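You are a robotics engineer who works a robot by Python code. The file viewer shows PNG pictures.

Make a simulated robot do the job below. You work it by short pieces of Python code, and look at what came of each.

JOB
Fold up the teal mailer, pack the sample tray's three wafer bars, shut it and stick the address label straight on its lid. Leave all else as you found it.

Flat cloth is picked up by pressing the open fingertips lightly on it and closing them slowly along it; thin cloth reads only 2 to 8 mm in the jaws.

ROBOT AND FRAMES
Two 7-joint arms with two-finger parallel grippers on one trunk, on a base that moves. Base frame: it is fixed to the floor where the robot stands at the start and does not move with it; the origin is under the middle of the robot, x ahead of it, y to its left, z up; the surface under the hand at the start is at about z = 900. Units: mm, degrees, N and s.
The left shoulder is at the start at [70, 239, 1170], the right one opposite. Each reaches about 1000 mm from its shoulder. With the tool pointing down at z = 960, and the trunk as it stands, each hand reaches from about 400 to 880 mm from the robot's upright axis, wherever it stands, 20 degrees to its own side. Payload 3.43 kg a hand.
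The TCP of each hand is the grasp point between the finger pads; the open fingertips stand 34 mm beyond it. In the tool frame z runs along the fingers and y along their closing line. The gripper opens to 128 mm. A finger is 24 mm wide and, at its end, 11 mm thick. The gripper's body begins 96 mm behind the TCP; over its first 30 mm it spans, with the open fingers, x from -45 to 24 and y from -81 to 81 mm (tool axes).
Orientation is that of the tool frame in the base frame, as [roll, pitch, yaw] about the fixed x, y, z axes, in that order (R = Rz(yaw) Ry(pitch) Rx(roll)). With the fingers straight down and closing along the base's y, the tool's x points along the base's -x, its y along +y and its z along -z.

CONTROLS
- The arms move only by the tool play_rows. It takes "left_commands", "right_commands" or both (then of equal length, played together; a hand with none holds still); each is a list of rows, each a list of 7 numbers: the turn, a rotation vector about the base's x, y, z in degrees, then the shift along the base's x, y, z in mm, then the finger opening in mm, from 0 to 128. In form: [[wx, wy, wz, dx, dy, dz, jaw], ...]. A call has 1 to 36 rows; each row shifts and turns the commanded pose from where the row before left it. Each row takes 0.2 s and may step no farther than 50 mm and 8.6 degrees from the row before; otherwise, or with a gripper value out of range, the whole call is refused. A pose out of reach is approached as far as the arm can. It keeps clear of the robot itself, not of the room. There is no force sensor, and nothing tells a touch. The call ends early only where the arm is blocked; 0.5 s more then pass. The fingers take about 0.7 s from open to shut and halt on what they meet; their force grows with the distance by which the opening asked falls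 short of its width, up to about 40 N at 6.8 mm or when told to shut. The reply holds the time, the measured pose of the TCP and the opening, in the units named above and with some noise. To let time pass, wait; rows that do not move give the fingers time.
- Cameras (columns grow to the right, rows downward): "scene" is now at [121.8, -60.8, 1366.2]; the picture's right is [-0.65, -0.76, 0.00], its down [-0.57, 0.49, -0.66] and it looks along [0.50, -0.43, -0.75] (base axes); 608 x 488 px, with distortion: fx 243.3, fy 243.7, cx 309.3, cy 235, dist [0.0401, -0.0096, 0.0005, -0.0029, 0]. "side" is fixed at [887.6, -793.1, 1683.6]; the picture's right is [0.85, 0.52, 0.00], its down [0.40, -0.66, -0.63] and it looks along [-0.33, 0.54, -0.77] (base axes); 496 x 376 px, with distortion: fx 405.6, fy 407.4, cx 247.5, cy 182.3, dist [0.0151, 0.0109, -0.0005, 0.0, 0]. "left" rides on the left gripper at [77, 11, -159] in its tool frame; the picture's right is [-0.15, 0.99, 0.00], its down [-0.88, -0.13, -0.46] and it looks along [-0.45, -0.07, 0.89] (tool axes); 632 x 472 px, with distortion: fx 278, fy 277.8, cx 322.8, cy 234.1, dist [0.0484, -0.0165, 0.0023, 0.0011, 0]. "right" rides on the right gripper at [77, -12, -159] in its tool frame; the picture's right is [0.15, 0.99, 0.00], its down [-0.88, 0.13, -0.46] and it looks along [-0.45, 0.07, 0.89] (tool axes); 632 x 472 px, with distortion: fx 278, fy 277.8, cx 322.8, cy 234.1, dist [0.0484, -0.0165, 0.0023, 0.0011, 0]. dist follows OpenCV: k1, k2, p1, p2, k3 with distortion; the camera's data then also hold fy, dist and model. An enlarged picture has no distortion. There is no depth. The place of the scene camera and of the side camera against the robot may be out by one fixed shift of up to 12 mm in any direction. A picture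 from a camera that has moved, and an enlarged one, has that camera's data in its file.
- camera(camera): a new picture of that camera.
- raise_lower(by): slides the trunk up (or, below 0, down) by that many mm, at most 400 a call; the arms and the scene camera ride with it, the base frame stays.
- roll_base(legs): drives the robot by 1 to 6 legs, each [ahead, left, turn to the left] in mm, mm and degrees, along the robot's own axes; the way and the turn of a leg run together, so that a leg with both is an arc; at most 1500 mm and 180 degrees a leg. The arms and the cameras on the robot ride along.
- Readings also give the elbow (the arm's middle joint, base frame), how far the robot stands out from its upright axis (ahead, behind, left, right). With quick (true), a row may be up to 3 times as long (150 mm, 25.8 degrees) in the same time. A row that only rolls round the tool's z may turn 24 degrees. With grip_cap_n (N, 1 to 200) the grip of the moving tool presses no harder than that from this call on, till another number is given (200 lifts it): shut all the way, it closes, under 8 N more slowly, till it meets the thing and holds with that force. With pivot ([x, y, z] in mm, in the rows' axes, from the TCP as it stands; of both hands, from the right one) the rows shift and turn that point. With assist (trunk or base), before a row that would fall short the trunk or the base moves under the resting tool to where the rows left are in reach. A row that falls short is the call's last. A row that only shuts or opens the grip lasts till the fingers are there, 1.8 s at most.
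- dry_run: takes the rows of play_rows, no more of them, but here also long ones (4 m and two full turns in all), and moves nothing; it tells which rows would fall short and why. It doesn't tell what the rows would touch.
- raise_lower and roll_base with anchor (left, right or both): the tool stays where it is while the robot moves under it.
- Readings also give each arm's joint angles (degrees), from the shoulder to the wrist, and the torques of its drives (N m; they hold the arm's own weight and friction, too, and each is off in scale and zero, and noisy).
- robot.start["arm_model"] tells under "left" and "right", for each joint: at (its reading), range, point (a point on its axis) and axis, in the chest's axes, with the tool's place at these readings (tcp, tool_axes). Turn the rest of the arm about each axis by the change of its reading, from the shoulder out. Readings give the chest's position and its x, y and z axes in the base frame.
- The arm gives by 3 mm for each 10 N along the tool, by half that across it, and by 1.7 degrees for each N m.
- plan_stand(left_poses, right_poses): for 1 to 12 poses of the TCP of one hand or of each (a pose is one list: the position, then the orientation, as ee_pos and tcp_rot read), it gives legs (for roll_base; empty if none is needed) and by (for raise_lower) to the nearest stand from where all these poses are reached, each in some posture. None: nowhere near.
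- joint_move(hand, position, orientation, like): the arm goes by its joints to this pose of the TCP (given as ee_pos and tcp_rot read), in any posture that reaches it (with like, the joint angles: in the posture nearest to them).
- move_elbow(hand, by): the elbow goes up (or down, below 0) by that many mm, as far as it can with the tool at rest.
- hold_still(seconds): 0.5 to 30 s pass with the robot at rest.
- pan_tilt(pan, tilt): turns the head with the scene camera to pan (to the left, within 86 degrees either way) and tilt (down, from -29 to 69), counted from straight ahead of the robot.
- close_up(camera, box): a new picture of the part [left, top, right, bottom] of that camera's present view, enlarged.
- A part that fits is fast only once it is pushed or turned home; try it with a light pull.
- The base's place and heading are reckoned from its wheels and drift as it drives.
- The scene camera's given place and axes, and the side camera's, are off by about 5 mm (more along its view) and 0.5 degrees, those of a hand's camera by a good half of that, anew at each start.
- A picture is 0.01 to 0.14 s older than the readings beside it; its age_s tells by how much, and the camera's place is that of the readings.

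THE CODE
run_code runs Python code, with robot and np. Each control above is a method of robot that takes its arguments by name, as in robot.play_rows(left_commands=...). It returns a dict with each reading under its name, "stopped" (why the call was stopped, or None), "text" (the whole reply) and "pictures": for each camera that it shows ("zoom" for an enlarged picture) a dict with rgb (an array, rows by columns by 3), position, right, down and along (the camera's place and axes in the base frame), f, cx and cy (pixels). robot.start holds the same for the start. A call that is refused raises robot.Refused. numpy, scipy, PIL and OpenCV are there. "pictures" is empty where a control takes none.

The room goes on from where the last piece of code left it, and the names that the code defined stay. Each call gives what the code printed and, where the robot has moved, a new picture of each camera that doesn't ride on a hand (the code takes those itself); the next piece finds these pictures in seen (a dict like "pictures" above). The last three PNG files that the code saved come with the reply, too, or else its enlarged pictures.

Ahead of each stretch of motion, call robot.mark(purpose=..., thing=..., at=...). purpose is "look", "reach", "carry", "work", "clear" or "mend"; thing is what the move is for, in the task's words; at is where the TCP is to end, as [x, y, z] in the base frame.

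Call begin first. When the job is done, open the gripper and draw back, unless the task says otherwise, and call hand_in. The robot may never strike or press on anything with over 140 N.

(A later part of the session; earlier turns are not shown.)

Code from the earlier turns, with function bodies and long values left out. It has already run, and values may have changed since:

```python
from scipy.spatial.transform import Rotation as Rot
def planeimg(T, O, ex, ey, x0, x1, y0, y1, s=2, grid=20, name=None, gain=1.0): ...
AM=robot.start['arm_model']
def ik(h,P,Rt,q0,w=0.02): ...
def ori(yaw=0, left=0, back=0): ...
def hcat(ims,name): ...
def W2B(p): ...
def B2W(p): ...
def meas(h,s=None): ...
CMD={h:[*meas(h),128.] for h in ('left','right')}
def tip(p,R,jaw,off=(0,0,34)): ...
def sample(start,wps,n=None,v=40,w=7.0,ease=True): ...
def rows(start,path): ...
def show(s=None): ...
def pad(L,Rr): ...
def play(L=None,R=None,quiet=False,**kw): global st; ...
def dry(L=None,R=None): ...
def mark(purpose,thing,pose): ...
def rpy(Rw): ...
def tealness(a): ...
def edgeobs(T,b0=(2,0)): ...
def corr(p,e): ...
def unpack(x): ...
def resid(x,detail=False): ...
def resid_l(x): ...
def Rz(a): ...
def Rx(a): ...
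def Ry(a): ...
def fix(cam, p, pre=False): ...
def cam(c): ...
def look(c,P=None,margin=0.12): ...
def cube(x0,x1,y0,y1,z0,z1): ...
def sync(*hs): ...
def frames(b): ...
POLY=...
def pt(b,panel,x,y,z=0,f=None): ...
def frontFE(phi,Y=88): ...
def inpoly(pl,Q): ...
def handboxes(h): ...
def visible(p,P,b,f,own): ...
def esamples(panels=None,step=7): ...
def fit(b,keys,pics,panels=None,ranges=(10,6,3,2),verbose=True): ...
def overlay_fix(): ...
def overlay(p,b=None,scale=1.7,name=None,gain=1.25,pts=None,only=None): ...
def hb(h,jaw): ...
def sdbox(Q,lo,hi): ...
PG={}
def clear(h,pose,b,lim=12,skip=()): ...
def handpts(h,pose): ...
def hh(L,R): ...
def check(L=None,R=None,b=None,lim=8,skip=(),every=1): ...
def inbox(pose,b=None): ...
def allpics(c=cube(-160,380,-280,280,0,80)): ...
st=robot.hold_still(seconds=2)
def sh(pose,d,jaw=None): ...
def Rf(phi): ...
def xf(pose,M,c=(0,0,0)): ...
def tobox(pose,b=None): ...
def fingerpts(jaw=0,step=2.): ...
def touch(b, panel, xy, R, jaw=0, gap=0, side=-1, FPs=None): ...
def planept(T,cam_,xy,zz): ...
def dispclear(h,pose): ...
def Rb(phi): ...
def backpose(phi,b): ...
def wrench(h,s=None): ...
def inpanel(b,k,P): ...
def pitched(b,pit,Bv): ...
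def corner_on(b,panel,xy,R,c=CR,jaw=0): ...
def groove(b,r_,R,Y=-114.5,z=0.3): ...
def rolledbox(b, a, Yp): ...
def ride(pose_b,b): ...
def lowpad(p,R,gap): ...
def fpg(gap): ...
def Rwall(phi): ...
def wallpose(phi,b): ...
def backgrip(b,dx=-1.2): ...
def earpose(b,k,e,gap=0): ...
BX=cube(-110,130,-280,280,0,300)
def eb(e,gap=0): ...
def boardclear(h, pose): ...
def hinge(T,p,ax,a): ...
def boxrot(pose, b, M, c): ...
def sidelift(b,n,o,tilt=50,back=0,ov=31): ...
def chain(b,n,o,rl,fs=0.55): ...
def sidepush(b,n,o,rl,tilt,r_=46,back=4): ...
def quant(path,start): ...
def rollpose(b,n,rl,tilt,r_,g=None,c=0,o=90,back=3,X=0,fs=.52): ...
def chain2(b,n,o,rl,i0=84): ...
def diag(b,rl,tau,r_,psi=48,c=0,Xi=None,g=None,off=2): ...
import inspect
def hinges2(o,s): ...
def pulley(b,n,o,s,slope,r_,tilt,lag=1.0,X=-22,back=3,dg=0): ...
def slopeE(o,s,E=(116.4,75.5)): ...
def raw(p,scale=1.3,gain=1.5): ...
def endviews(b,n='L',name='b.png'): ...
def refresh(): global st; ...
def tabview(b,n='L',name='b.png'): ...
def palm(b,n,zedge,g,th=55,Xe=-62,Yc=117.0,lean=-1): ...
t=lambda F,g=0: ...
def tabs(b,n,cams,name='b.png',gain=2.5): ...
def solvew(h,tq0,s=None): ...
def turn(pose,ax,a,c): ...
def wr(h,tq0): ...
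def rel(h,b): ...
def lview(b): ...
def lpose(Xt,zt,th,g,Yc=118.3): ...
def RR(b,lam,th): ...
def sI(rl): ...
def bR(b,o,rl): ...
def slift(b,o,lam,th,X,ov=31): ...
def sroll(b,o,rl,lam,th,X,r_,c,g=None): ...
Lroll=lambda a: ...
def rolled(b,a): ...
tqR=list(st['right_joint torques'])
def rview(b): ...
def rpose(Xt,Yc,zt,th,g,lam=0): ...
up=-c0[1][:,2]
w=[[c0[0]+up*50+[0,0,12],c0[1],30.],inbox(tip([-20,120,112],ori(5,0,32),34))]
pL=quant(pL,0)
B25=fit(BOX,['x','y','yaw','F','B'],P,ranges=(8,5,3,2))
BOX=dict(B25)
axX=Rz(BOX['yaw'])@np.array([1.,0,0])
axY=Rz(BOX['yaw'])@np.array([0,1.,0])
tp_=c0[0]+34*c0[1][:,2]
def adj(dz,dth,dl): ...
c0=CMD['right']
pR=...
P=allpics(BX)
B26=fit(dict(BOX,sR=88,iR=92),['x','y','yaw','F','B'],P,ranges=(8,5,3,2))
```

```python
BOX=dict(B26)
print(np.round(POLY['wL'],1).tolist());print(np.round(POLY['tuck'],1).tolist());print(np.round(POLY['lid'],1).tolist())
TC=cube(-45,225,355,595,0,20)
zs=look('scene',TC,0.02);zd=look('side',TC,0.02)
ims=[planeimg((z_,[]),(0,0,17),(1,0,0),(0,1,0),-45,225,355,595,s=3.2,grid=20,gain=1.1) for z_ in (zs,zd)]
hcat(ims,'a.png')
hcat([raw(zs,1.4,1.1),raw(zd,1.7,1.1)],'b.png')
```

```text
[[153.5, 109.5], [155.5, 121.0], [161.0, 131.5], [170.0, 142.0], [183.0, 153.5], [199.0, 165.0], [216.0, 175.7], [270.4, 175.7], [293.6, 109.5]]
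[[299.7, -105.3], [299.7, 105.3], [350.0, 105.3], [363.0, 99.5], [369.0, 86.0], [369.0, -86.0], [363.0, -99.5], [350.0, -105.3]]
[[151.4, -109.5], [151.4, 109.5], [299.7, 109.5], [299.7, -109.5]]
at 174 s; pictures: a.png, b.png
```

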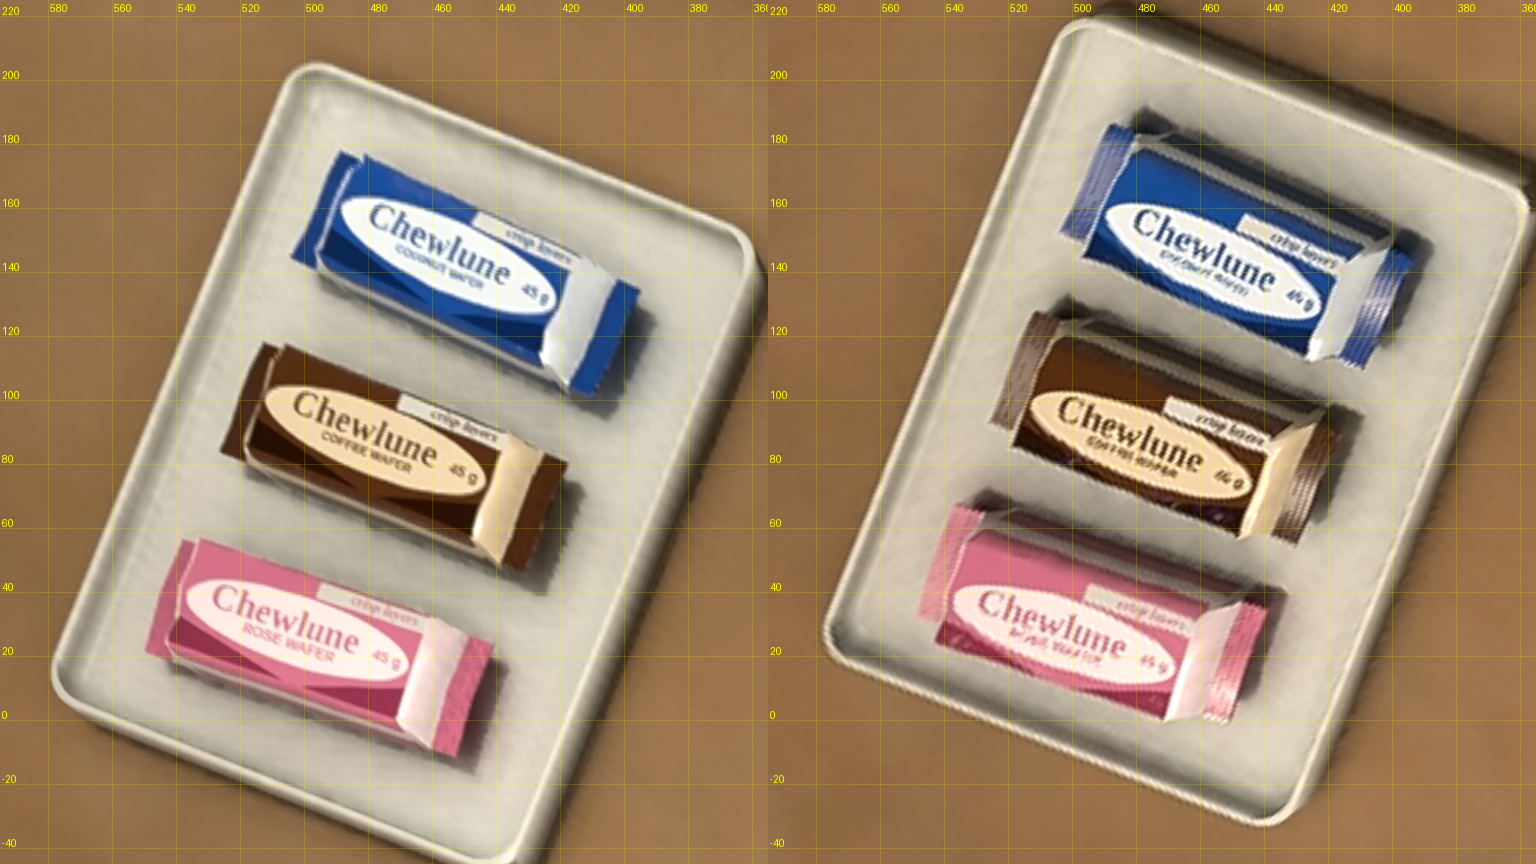

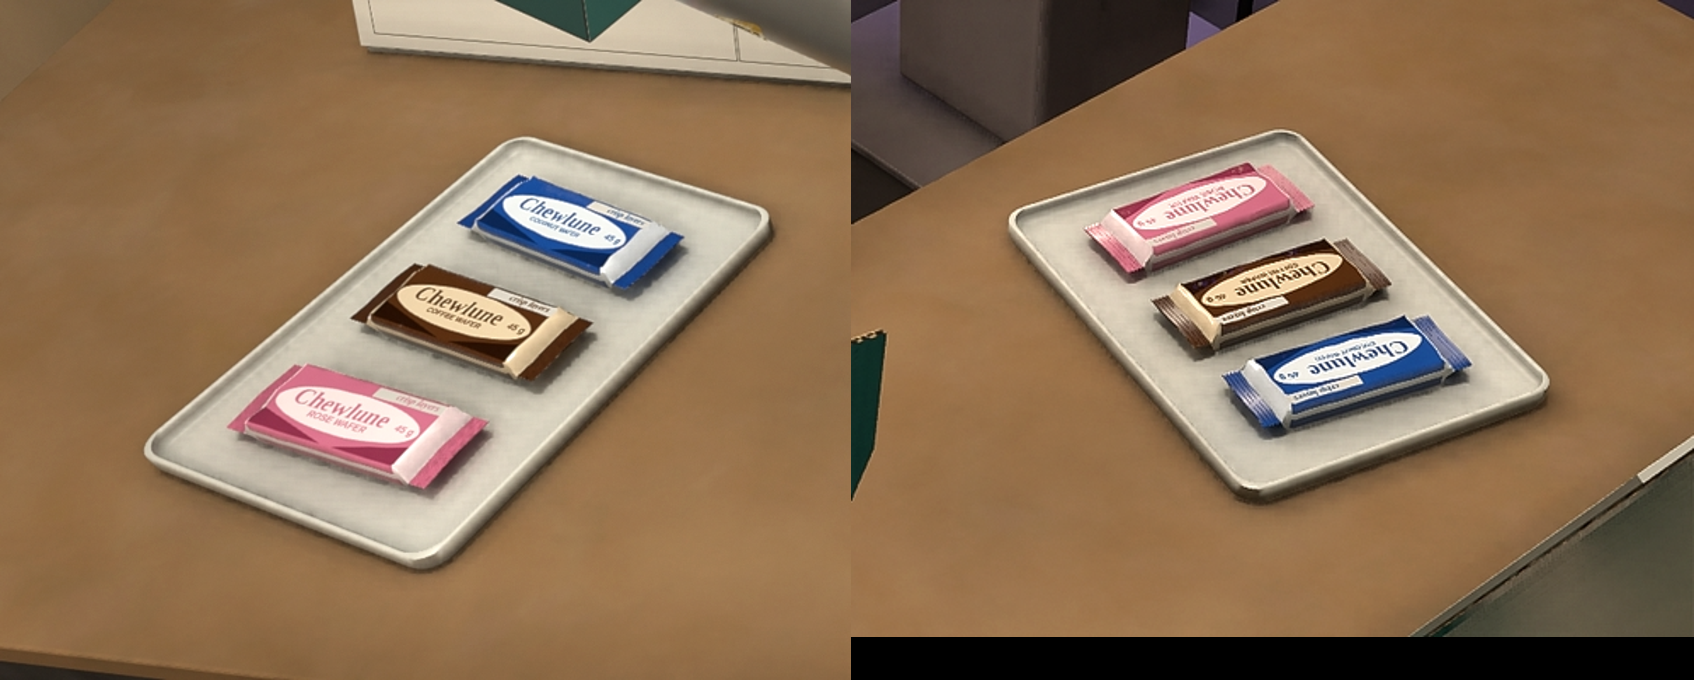

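```python
BARS={'pink':(29.3,500.8,71.5),'brown':(87.5,475.5,69.3),'blue':(145.5,452.5,66.2)}
def barpose(k,z,g): x,y,ps=BARS[k];return tip([x,y,z],ori(ps,0,0),g)
def winggrip(b,n,al=102,d=36,g=0):
    s=1 if n=='L' else -1;Tm=frames(b)['w'+n]
    zt=-Tm[:3,0];xt=s*Tm[:3,1];Rm=np.column_stack([xt,np.cross(zt,xt),zt])
    return tip((Tm@[151.4+al,s*(109.5+d),-1.1,1])[:3],Rm,g)
def lidat(b,L,w,**k):
    B_=min(b['B']+L+ (90-b['B']),91.0) if L>-(90-b['B']) else b['B']
    B_=float(np.clip(90+L,b['B'],91.0));return dict(b,B=B_,lid=90+L-B_,wL=w,wR=w,**k)
for n in 'LR':
    for b_ in (BOX,dict(BOX,wL=90,wR=90),lidat(BOX,45,90)):
        q=winggrip(b_,n);print(n,(q[0]+34*q[1][:,2]).round(0),q[1][:,0].round(2),q[1][:,2].round(2))
cL=CMD['left'];cR=CMD['right']
pL=sample(cL,[inbox(tip([-22,230,118],ori(24,0,22),44)),tip([22,420,105],ori(58,0,6),50),barpose('pink',62,50)],v=44,w=8)
up=-cR[1][:,2]
wait=winggrip(BOX,'R',al=165,d=62,g=26)
pR=sample(cR,[[cR[0]+up*45+[0,2,22],cR[1],26.],inbox(tip([-10,-130,150],ori(12,0,36),26)),inbox(tip([45,-165,235],ori(55,0,12),26)),wait],v=40,w=8)
pL=quant(pL,cL[2]);pR=quant(pR,cR[2]);print(len(pL),len(pR))
check(L=pL,R=pR,b=BOX,lim=10);print(min(boardclear('left',q) for q in pL),boardclear('left',barpose('blue',6,50)))
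dry(L=pL,R=pR)
```

```text
L [129. 131. 177.] [-0.02  1.    0.  ] [-0.1 -0.  -1. ]
L [ 94.  94. 181.] [-0.99 -0.02  0.1 ] [-0.1 -0.  -1. ]
L [ 13.  92. 123.] [-0.71 -0.02 -0.71] [ 0.71  0.02 -0.71]
R [ 136. -160.  177.] [ 0.02 -1.   -0.  ] [-0.1 -0.  -1. ]
R [  99. -124.  181.] [-0.99 -0.02  0.1 ] [-0.1 -0.  -1. ]
R [  19. -126.  123.] [-0.71 -0.02 -0.71] [ 0.71  0.02 -0.71]
12 19
0 L {} R {'eBR': (8.4, 'f-'), 'oR': (5.4, 'F-'), 'sR': (5.3, 'F-'), 'iR': (6.3, 'f+')} hh 123.0
1 L {} R {'oR': (7.1, 'f-'), 'sR': (7.0, 'f-'), 'iR': (9.6, 'f+')} hh 153.0
234.1 98.3
every row is in reach
at 174 s; pictures: scene, side
```

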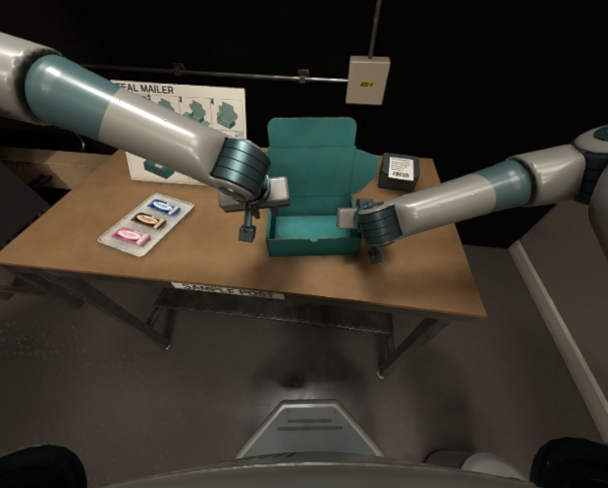

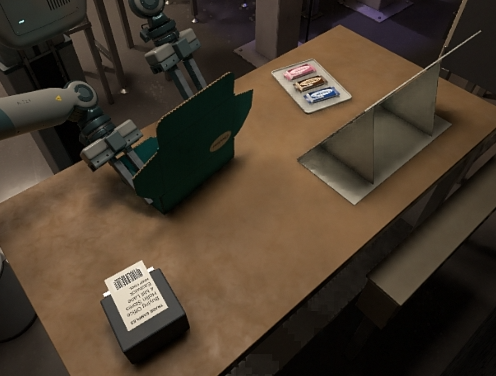

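```python
def edgegrip(b,g=66.2,al=110,ins=12,dc=None,skew=0):
    # left hand from the side: fingers close along the lid's normal, on the lid's top and the wing's lower edge
    Tm=frames(b)['lid'];zt=-Tm[:3,1];xt=-Tm[:3,0];Rm=np.column_stack([xt,np.cross(zt,xt),zt])
    Rm=Rot.from_rotvec(np.radians(skew)*Tm[:3,2]).as_matrix()@Rm
    return tip((Tm@[151.4+al,109.5-ins,(31.5 if dc is None else dc),1])[:3],Rm,g)
def straddle(b,d1=45,d2=45,Y=-20,gap=0,sgn=1,lead=None):
    f=frames(b);A=(f['lid']@[299.7-d1,Y,-2.2-gap,1])[:3];C=(f['tuck']@[299.7+d2,Y,-2.2-gap,1])[:3]
    u=(A-C);g=np.linalg.norm(u);u/=g;ey=f['lid'][:3,1];zt=np.cross(u,ey)
    if zt@(f['lid'][:3,2]+f['tuck'][:3,2])<0: zt=-zt
    xt=-sgn*ey;Rm=np.column_stack([xt,np.cross(zt,xt),zt])
    return tip((A+C)/2,Rm,g)
b45=lidat(BOX,45,90)
seqR=[pR[5],pR[10],wait,winggrip(BOX,'R'),winggrip(dict(BOX,wR=45),'R'),winggrip(dict(BOX,wR=90),'R'),winggrip(lidat(BOX,20,90),'R'),winggrip(b45,'R'),winggrip(b45,'R',al=170)]
seqL=[pL[6],pL[-1],inbox(tip([0,250,150],ori(30,0,0),0)),inbox(tip([8,0,100],ori(0,0,0),0)),inbox(tip([30,110,240],ori(-45,0,0),0)),winggrip(BOX,'L',al=160),winggrip(BOX,'L'),winggrip(dict(BOX,wL=45),'L'),winggrip(dict(BOX,wL=90),'L'),winggrip(lidat(BOX,20,90),'L'),winggrip(b45,'L'),winggrip(b45,'L',al=160)]
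def qs(h,seq,q0=None):
    q=np.array(st[h+'_joint angles'],float) if q0 is None else q0
    return inspect.signature(ik)
print([AM['left']['range'],AM['right']['range']])
e1=edgegrip(b45,g=80,ins=-25);print(e1[1].round(2),(e1[0]+34*e1[1][:,2]).round(0))
s0=straddle(b45);s1=straddle(dict(b45,tuck=102));s2=straddle(lidat(BOX,68,90,tuck=102))
for s_ in (s0,s1,s2): print((s_[0]+34*s_[1][:,2]).round(0),s_[1][:,2].round(2),s_[1][:,0].round(2),round(s_[2]))
dry(R=seqR+[sh(s0,[0,0,30],None) if False else [s0[0]+[0,0,30],s0[1],s0[2]],s0,s1,s2])
dry(L=seqL+[e1,edgegrip(b45)])
```

```text
[[[-66.0, 170.0], [-23.0, 147.0], [-147.0, 147.0], [2.0, 144.0], [-164.0, 164.0], [-115.0, 115.0], [-172.0, 172.0]], [[-66.0, 170.0], [-23.0, 147.0], [-147.0, 147.0], [2.0, 144.0], [-164.0, 164.0], [-115.0, 115.0], [-172.0, 172.0]]]
[[ 0.71  0.71  0.02]
 [ 0.02  0.02 -1.  ]
 [-0.71  0.71  0.  ]] [  9. 117. 131.]
[ 10. -37. 182.] [-0.71 -0.02 -0.71] [ 0.02 -1.   -0.  ] 90
[ 13. -37. 147.] [ 0.1   0.   -0.99] [ 0.02 -1.   -0.  ] 58
[ -7. -38. 102.] [ 0.48  0.01 -0.87] [ 0.02 -1.   -0.  ] 58
right hand would fall short: row 9 (row 9: joint 4 at its end (1 is at the shoulder); short by 16.0 mm and 0.0 degrees; another posture of the arm reaches the last pose; with assist the robot looks for a place from which the rows are in reach)
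left hand would fall short: row 6, 7, 8, 13, 14 (row 6: joint 7 at its end (1 is at the shoulder); short by 61.0 mm and 34.0 degrees; another posture of the arm reaches the last pose; with assist the robot looks for a place from which the rows are in reach)
at 174 s; pictures: scene, side
```

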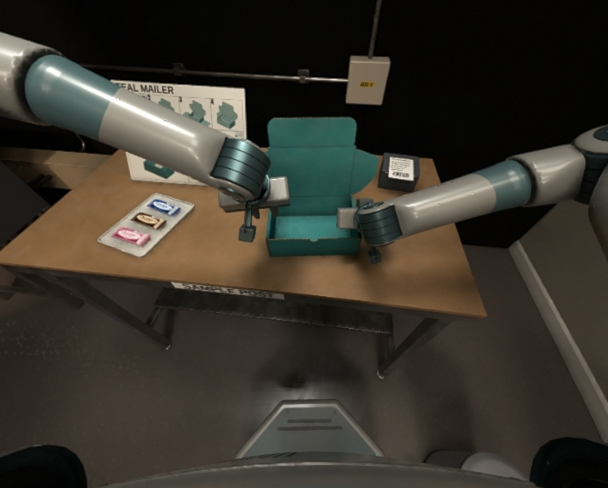

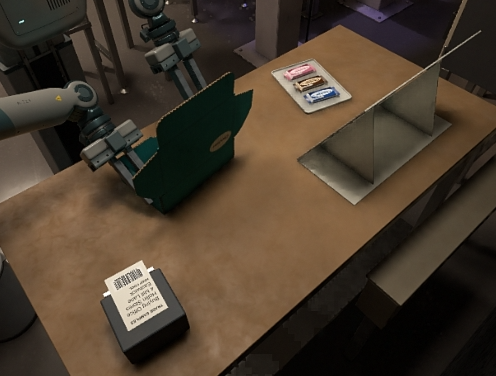

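```python
def flip(q): return [q[0],q[1]@np.diag([-1.,-1,1]),q[2]]
wl=lambda b,**k:flip(winggrip(b,'L',**k))
seqL=[pL[6],pL[-1],inbox(tip([0,250,150],ori(30,0,0),0)),inbox(tip([8,0,100],ori(0,0,0),0)),inbox(tip([30,110,240],ori(45,0,0),0)),wl(BOX,al=160),wl(BOX),wl(dict(BOX,wL=45)),wl(dict(BOX,wL=90)),wl(lidat(BOX,20,90)),wl(b45),wl(b45,al=142)]
for nm,tail in {'flip':[flip(edgegrip(b45,g=80,ins=-45,skew=45)),flip(edgegrip(b45,g=80,ins=-25)),flip(edgegrip(b45))],'noflip':[edgegrip(b45,g=80,ins=-45,skew=45),edgegrip(b45,g=80,ins=-25),edgegrip(b45)],
    'flip-45':[flip(edgegrip(b45,g=80,ins=-45,skew=-45)),flip(edgegrip(b45,g=80,ins=-25,skew=-30)),flip(edgegrip(b45,skew=-30))],'noflip-45':[edgegrip(b45,g=80,ins=-45,skew=-45),edgegrip(b45,g=80,ins=-25,skew=-30),edgegrip(b45,skew=-30)]}.items():
    print(nm,tail[0][1][:,2].round(2),tail[0][1][:,0].round(2),'turn',np.degrees(Rot.from_matrix(tail[-1][1]@seqL[-1][1].T).magnitude()).round(0));dry(L=seqL+tail)
seqR[-1]=winggrip(b45,'R',al=142)
dry(R=seqR+[[s0[0]+[0,-60,60],s1[1],s0[2]],[s0[0]+[0,0,30],s0[1],s0[2]],s0,s1,s2])
```

```text
flip [-0.48 -0.72  0.5 ] [-0.52  0.69  0.5 ] turn 120.0
left hand would fall short: row 13, 14 (row 13: joint 4 at its end (1 is at the shoulder); short by 106.0 mm and 140.0 degrees; another posture of the arm reaches the last pose; with assist the robot looks for a place from which the rows are in reach)
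noflip [-0.48 -0.72  0.5 ] [ 0.52 -0.69 -0.5 ] turn 120.0
every row is in reach
flip-45 [ 0.52 -0.69 -0.5 ] [-0.48 -0.72  0.5 ] turn 104.0
left hand would fall short: row 13 (row 13: joint 4 at its end (1 is at the shoulder); short by 67.0 mm and 82.0 degrees; another posture of the arm reaches the last pose; with assist the robot looks for a place from which the rows are in reach)
noflip-45 [ 0.52 -0.69 -0.5 ] [ 0.48  0.72 -0.5 ] turn 104.0
every row is in reach
every row is in reach
at 174 s; pictures: scene, side
```

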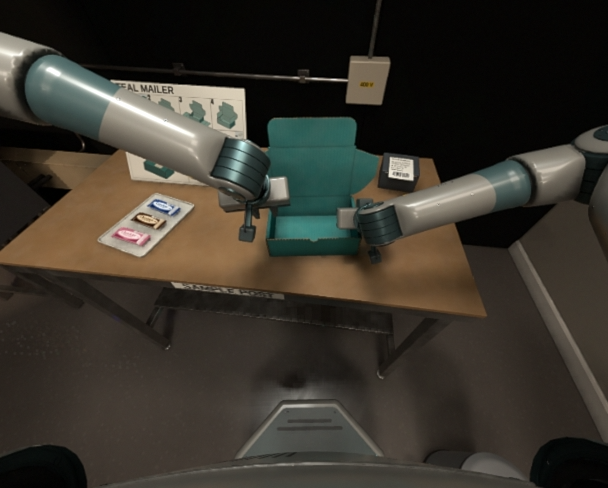

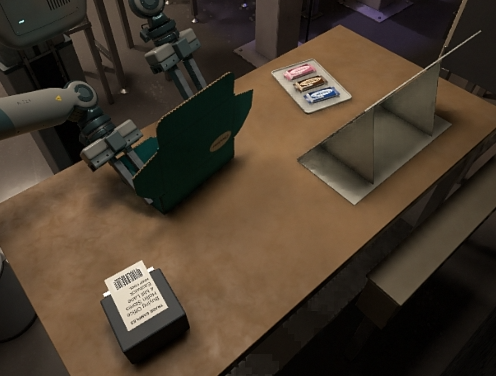

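```python
pL=quant(sample(cL,[inbox(tip([-22,230,118],ori(24,0,22),44)),tip([22,420,105],ori(58,0,6),50),barpose('pink',62,50)],n=16),cL[2])
mark('reach','pink wafer bar',pL[-1])
play(L=pL,R=pR)
pl=cam('left');zl=look('left',cube(0,180,400,555,0,18),0.02)
hcat([planeimg((pl,[zl]),(0,0,16),(1,0,0),(0,1,0),-45,225,355,595,s=3.2,grid=20,gain=1.1),raw(pl,1.3,1.1)],'a.png')
```

```text
EXTRA ["left joints allow a turn about the tool's z of: [80.0, -260.0]", "right joints allow a turn about the tool's z of: [230.0, -120.0]"]
t 178.6
left tip [ 28.6 500.2  60. ] meas-cmd [ 0.1 -0.7 -2. ] rot [0.1 1.3 0.5] gap 48.9 q [ 107   62 -120   90  -82   76  -84] tq [21.3 -4.2  7.8 -1.4  0.   0.   0.1]
right tip [ 143.4 -182.7  237.9] meas-cmd [ 0.6  2.8 -2. ] rot [-0.2  0.3 -0.1] gap 25.4 q [ 109   23 -104   65  112  -96  -50] tq [27.3 -0.4  8.9 -3.6  0.1 -0.4  0. ]
at 179 s; pictures: scene, side, a.png
```

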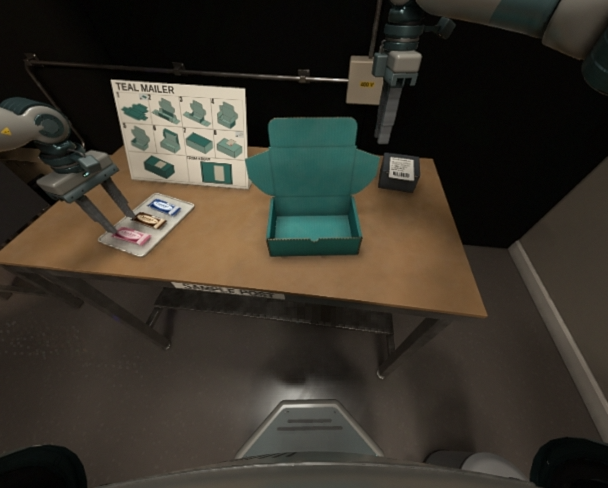

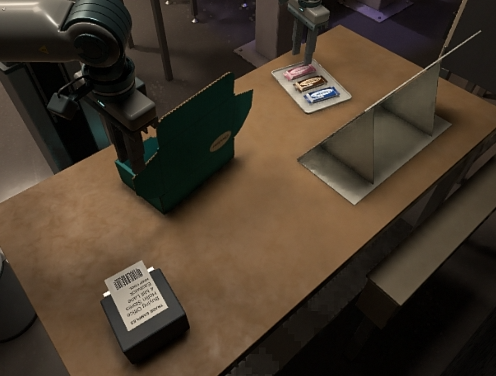

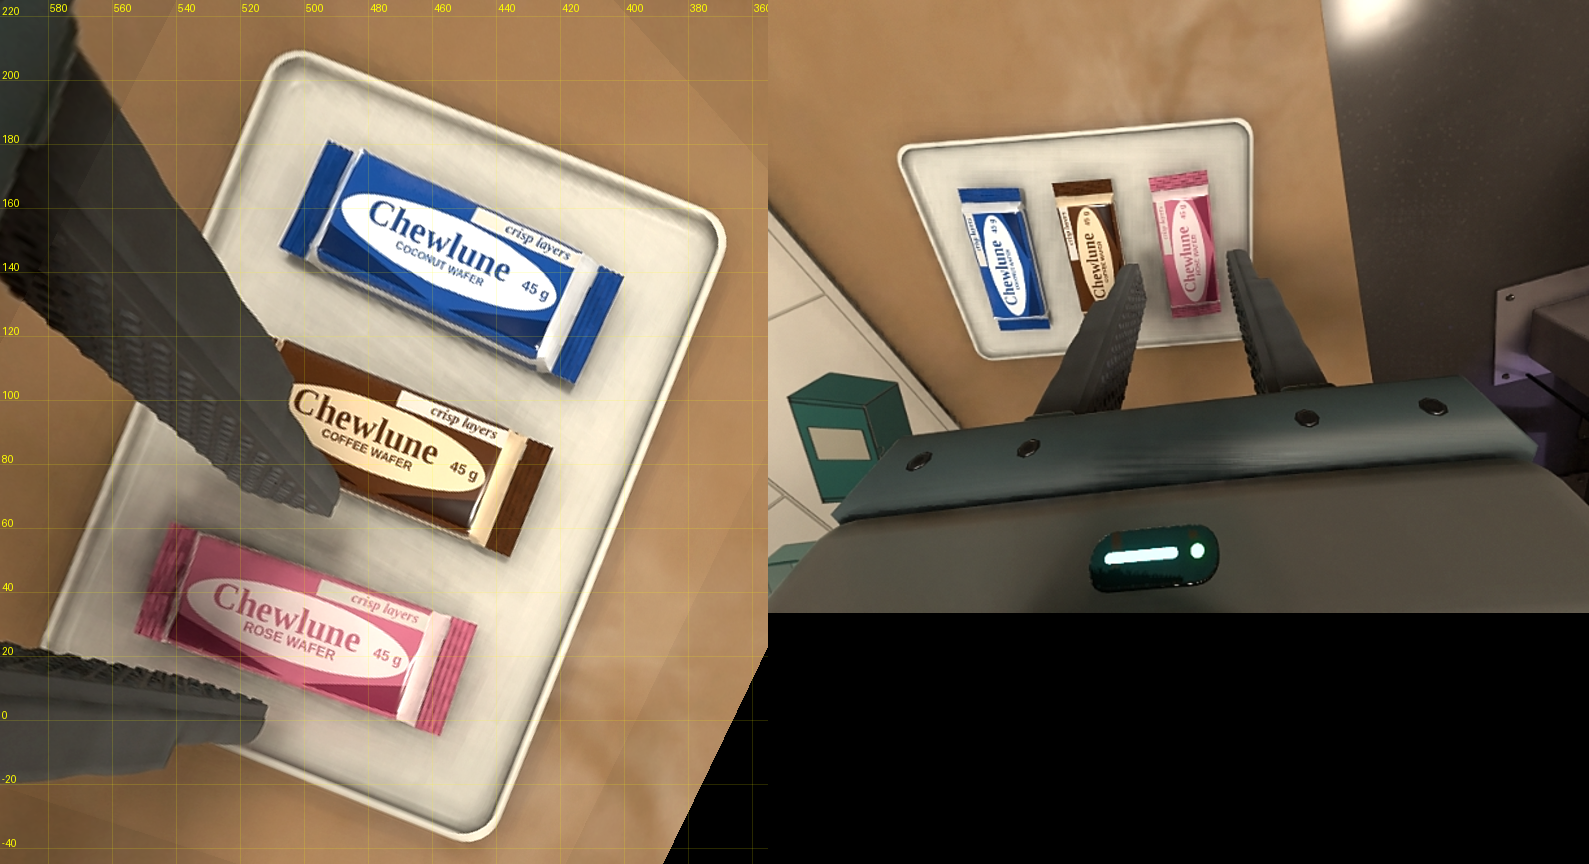

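```python
BARS={'pink':(29.4,501.9,71.5),'brown':(87.5,476.9,69.3),'blue':(145.3,454.4,66.0)}
def carrypath(k,Yb,g=0):
    x,y,ps=BARS[k];a=barpose(k,8,g);yb=BOX['yaw']
    e=inbox(tip([8,Yb,7.8],ori(0,0,0),g));ex,ey=(e[0])[:2]
    w=[barpose(k,30,g),tip([x*.75+.25*30,y-50,88],ori(ps*.86,0,0),g),tip([32,300,112],ori(ps*.52,0,0),g),tip([ex-12,150,114],ori(max(yb,ps*.14),0,0),g),
       tip([ex-3,ey+(28 if Yb>30 else 34),106],ori(yb,0,0),g),inbox(tip([8,Yb+3,72],ori(0,0,0),g)),inbox(tip([8,Yb,36],ori(0,0,0),g))]
    return a,w,e
def barclear(path,b):
    f=frames(b);out=99;who=None
    for q in path:
        for k_,G in PG.items():
            if k_=='base': continue
            Q=((G@f[k_].T)[:,:3]-q[0])@q[1];d=sdbox(Q,(-52,-19,23),(52,19,38)).min()
            if d<out: out,who=d,k_
    return round(float(out),1),who
def pick(k):
    p=sample(CMD['left'],[barpose(k,8,50)],n=3) if np.linalg.norm(CMD['left'][0]-barpose(k,8,50)[0])>3 else []
    mark('reach',k+' wafer bar',barpose(k,8,50))
    if p: play(L=p,quiet=True)
    play(L=[barpose(k,8,0)],grip_cap_n=10)
    return st['left_finger_gap']
def place(k,Yb):
    a,w,e=carrypath(k,Yb);p=sample(a,w,v=44,w=8)+[inbox(tip([8,Yb,17],ori(0,0,0),0)),e]
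    print(len(p),barclear(p,BOX));check(L=p[:-1],b=BOX,lim=10,skip=('base',))
    mark('carry',k+' wafer bar',e);play(L=p,grip_cap_n=10);return e
a,w,e=carrypath('pink',-58);p=sample(a,w,v=44,w=8);print(len(p),barclear(p,BOX),min(hh(q,CMD['right']) for q in p))
for k,Yb in (('brown',0),('blue',58)):
    a,w,e=carrypath(k,Yb);p=sample(a,w,v=44,w=8);print(len(p),barclear(p,BOX))
g=pick('pink')
if 28<g<42:
    e=place('pink',-58)
    z=look('scene',np.array([pt(BOX,'base',x,y,zz) for x in(-80,80) for y in (-125,125) for zz in (0,80)]))
    hcat([raw(cam('left'),1.3,1.2),raw(z,1.3,1.2)],'a.png')
```

```text
19 (19.3, 'B') 37.3
17 (19.3, 'B')
16 (19.3, 'B')
EXTRA ["left joints allow a turn about the tool's z of: [80.0, -260.0]"]
EXTRA ["left joints allow a turn about the tool's z of: [80.0, -260.0]"]
t 180.8
left tip [ 31.1 502.2   5.1] meas-cmd [ 2.6  0.4 -2.9] rot [-0.1  1.6  0.5] gap 36.5 q [ 102   61 -122   87  -82   70  -85] tq [20.8 -3.4  7.4 -1.9  0.1 -0.   0. ]
right tip [ 143.5 -182.8  237.8] meas-cmd [ 0.7  2.7 -2.1] rot [-0.2  0.3 -0.1] gap 25.4 q [ 109   23 -104   65  112  -96  -50] tq [27.3 -1.   8.3 -3.1  0.1 -0.4  0.1]
21 (16.5, 'B')
EXTRA ["left joints allow a turn about the tool's z of: [60.0, -290.0]"]
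t 186.4
left tip [ 47.5 -71.9   6.8] meas-cmd [-0.2  1.6 -1. ] rot [1.3 0.4 0.7] gap 36.4 q [  94    2 -111   79  -82   72 -103] tq [29.1  2.1  7.3 -1.7  0.1 -0.   0. ]
right tip [ 143.8 -184.4  237.4] meas-cmd [ 1.   1.  -2.5] rot [-0.1  0.3 -0.2] gap 25.4 q [ 109   23 -104   65  112  -96  -50] tq [27.8 -1.6  8.1 -3.4  0.2 -0.4  0.1]
at 186 s; pictures: scene, side, a.png
```

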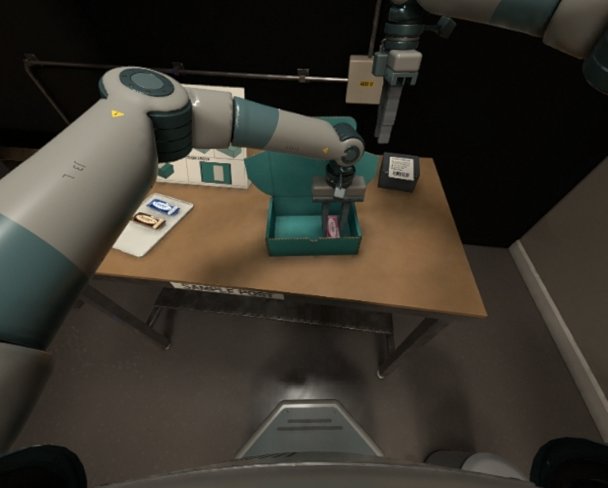

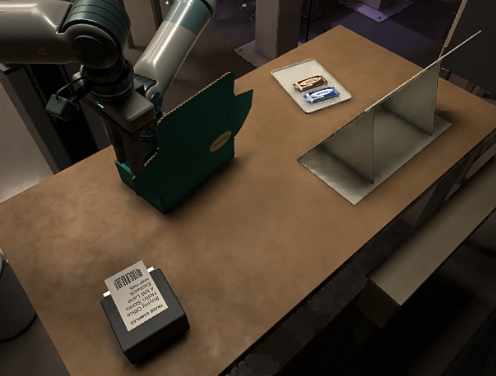

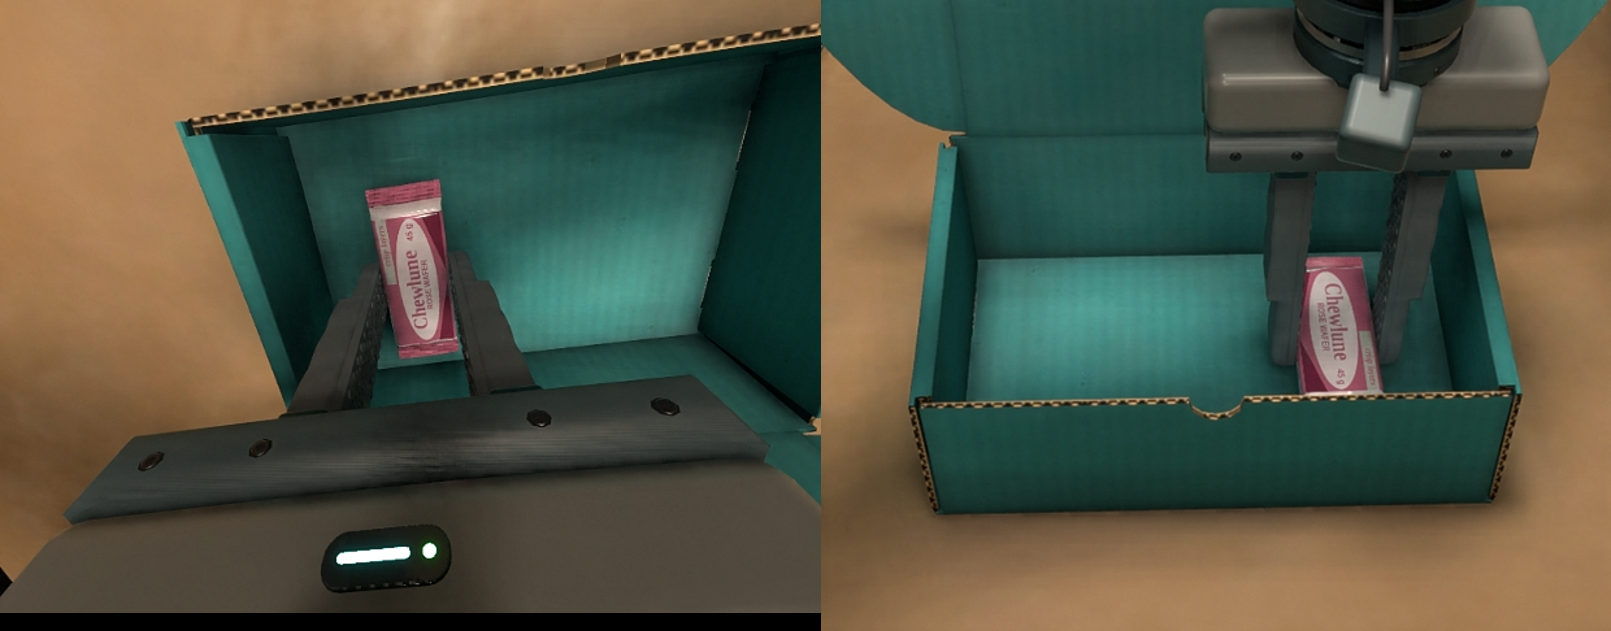

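```python
tabs(BOX,'L',[('left',(-58,-22)),('left',(22,58))],'b.png')
def goto_bar(k,Yb):
    c0=CMD['left'];dn=[c0[0]+[0,0,-2],c0[1],0.]
    mark('clear','wafer bar',dn)
    play(L=[dn,[dn[0],dn[1],46.]],quiet=True,grip_cap_n=10)
    x,y,ps=BARS[k];c0=CMD['left'];ex,ey=c0[0][:2];yb=BOX['yaw']
    w=[[c0[0]+[0,0,35],c0[1],46.],[c0[0]+[0,3,72],c0[1],46.],tip([ex-6,ey+45,106],ori(yb+2,0,0),50),tip([ex-12,175,108],ori(ps*.22,0,0),50),tip([34,300,102],ori(ps*.58,0,0),50),tip([x*.8+.2*30,y-40,78],ori(ps*.93,0,0),50),barpose(k,42,50),barpose(k,8.5,50)]
    w[-1][0]=w[-1][0]+[-2,0,0];w[-2][0]=w[-2][0]+[-2,0,0]
    p=quant(sample(c0,w,v=44,w=8),46);check(L=p,b=BOX,lim=10,skip=('base',));print(len(p),min(boardclear('left',q) for q in p))
    mark('reach',k+' wafer bar',p[-1]);play(L=p,quiet=True,grip_cap_n=200)
    c0=CMD['left'];play(L=[[c0[0],c0[1],0.]],grip_cap_n=10)
    return st['left_finger_gap']
def place(k,Yb):
    a,w,e=carrypath(k,Yb);e=[e[0]+[0,0,-2],e[1],0.];p=sample(CMD['left'],w,v=44,w=8)+[inbox(tip([8,Yb,16],ori(0,0,0),0)),e]
    print(len(p),barclear(p,BOX));check(L=p[:-1],b=BOX,lim=10,skip=('base',))
    mark('carry',k+' wafer bar',e);play(L=p,grip_cap_n=10);return e
g=goto_bar('brown',0)
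if 28<g<42:
    e=place('brown',0)
z=look('scene',np.array([pt(BOX,'base',x,y,zz) for x in(-80,80) for y in (-125,125) for zz in (0,80)]))
hcat([raw(cam('left'),1.3,1.2),raw(z,1.3,1.2)],'a.png')
```

```text
EXTRA ["left joints allow a turn about the tool's z of: [60.0, -290.0]"]
19 L {'table': (8.5, 'f+')} R {} hh 544.4
20 157.2
EXTRA ["left joints allow a turn about the tool's z of: [80.0, -260.0]"]
EXTRA ["left joints allow a turn about the tool's z of: [80.0, -260.0]"]
t 194.0
left tip [ 87.1 477.3   7.3] meas-cmd [ 2.4  0.4 -1.2] rot [0.1 1.4 0.7] gap 36.3 q [  98   53 -120   77  -79   70  -89] tq [24.3 -1.4  7.  -1.8  0.  -0.   0.1]
right tip [ 142.2 -182.7  237.8] meas-cmd [-0.6  2.8 -2.1] rot [-0.2  0.4 -0.3] gap 25.4 q [ 108   23 -104   65  112  -96  -50] tq [27.9 -1.2  8.4 -3.4  0.1 -0.3  0. ]
19 (16.3, 'B')
EXTRA ["left joints allow a turn about the tool's z of: [60.0, -290.0]"]
t 199.1
left tip [ 48.4 -16.8   5.5] meas-cmd [ 2.2 -1.7 -0.3] rot [1.8 0.6 0.5] gap 36.2 q [  95    9 -112   85  -83   71 -104] tq [28.2  1.8  7.3 -1.4  0.  -0.1  0. ]
right tip [ 143.8 -184.8  237.3] meas-cmd [ 1.   0.6 -2.6] rot [-0.1  0.3 -0.2] gap 25.4 q [ 108   23 -104   65  112  -96  -50] tq [27.6 -1.1  8.8 -2.9  0.1 -0.4  0.1]
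at 199 s; pictures: scene, side, b.png, a.png
```

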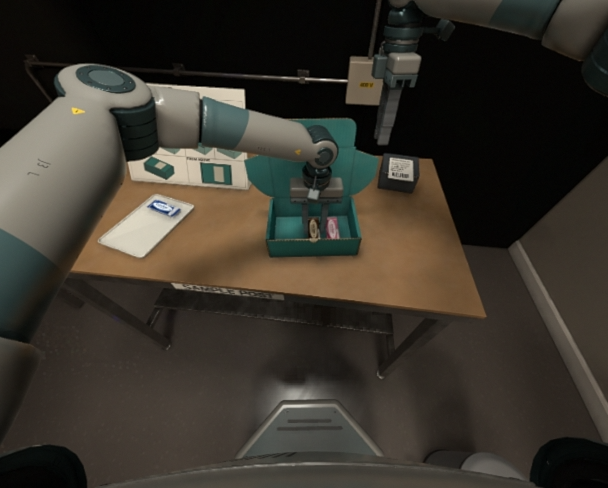

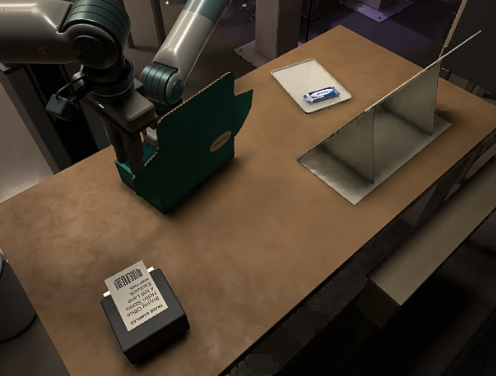

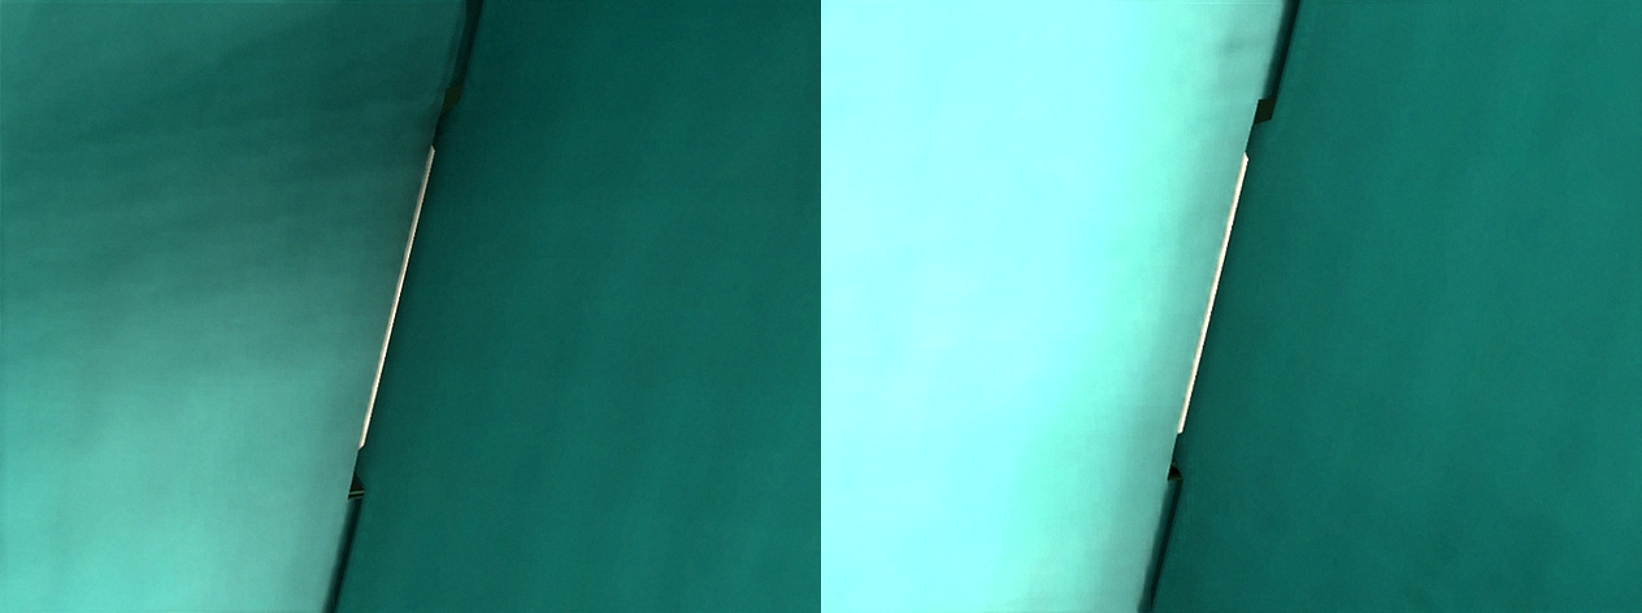

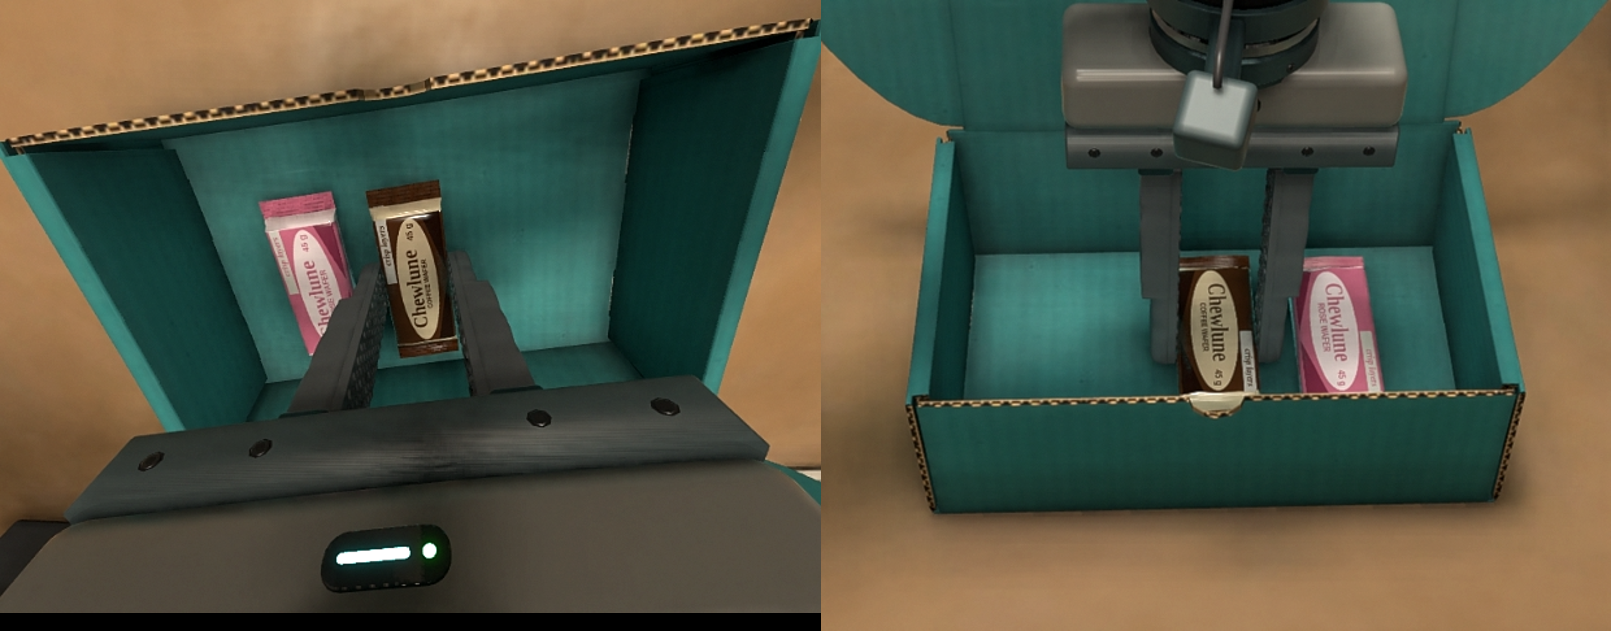

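```python
tabs(BOX,'L',[('left',(-58,-22)),('left',(22,58))],'a.png')
tabs(BOX,'R',[('left',(-58,-22)),('left',(22,58))],'b.png')
zz_=[look('scene',np.array([pt(BOX,'base',x,s*y,zz) for x in(-80,-68) for y in (106,124) for zz in (68,82)])) for s in (1,-1)]
hcat([raw(z,1.3,1.8) for z in zz_],'c.png')
print(tobox([np.array(cam('left')['position']),np.eye(3),0])[0].round(0))
```

```text
[-66.   6. 201.]
at 199 s; pictures: a.png, b.png, c.png
```

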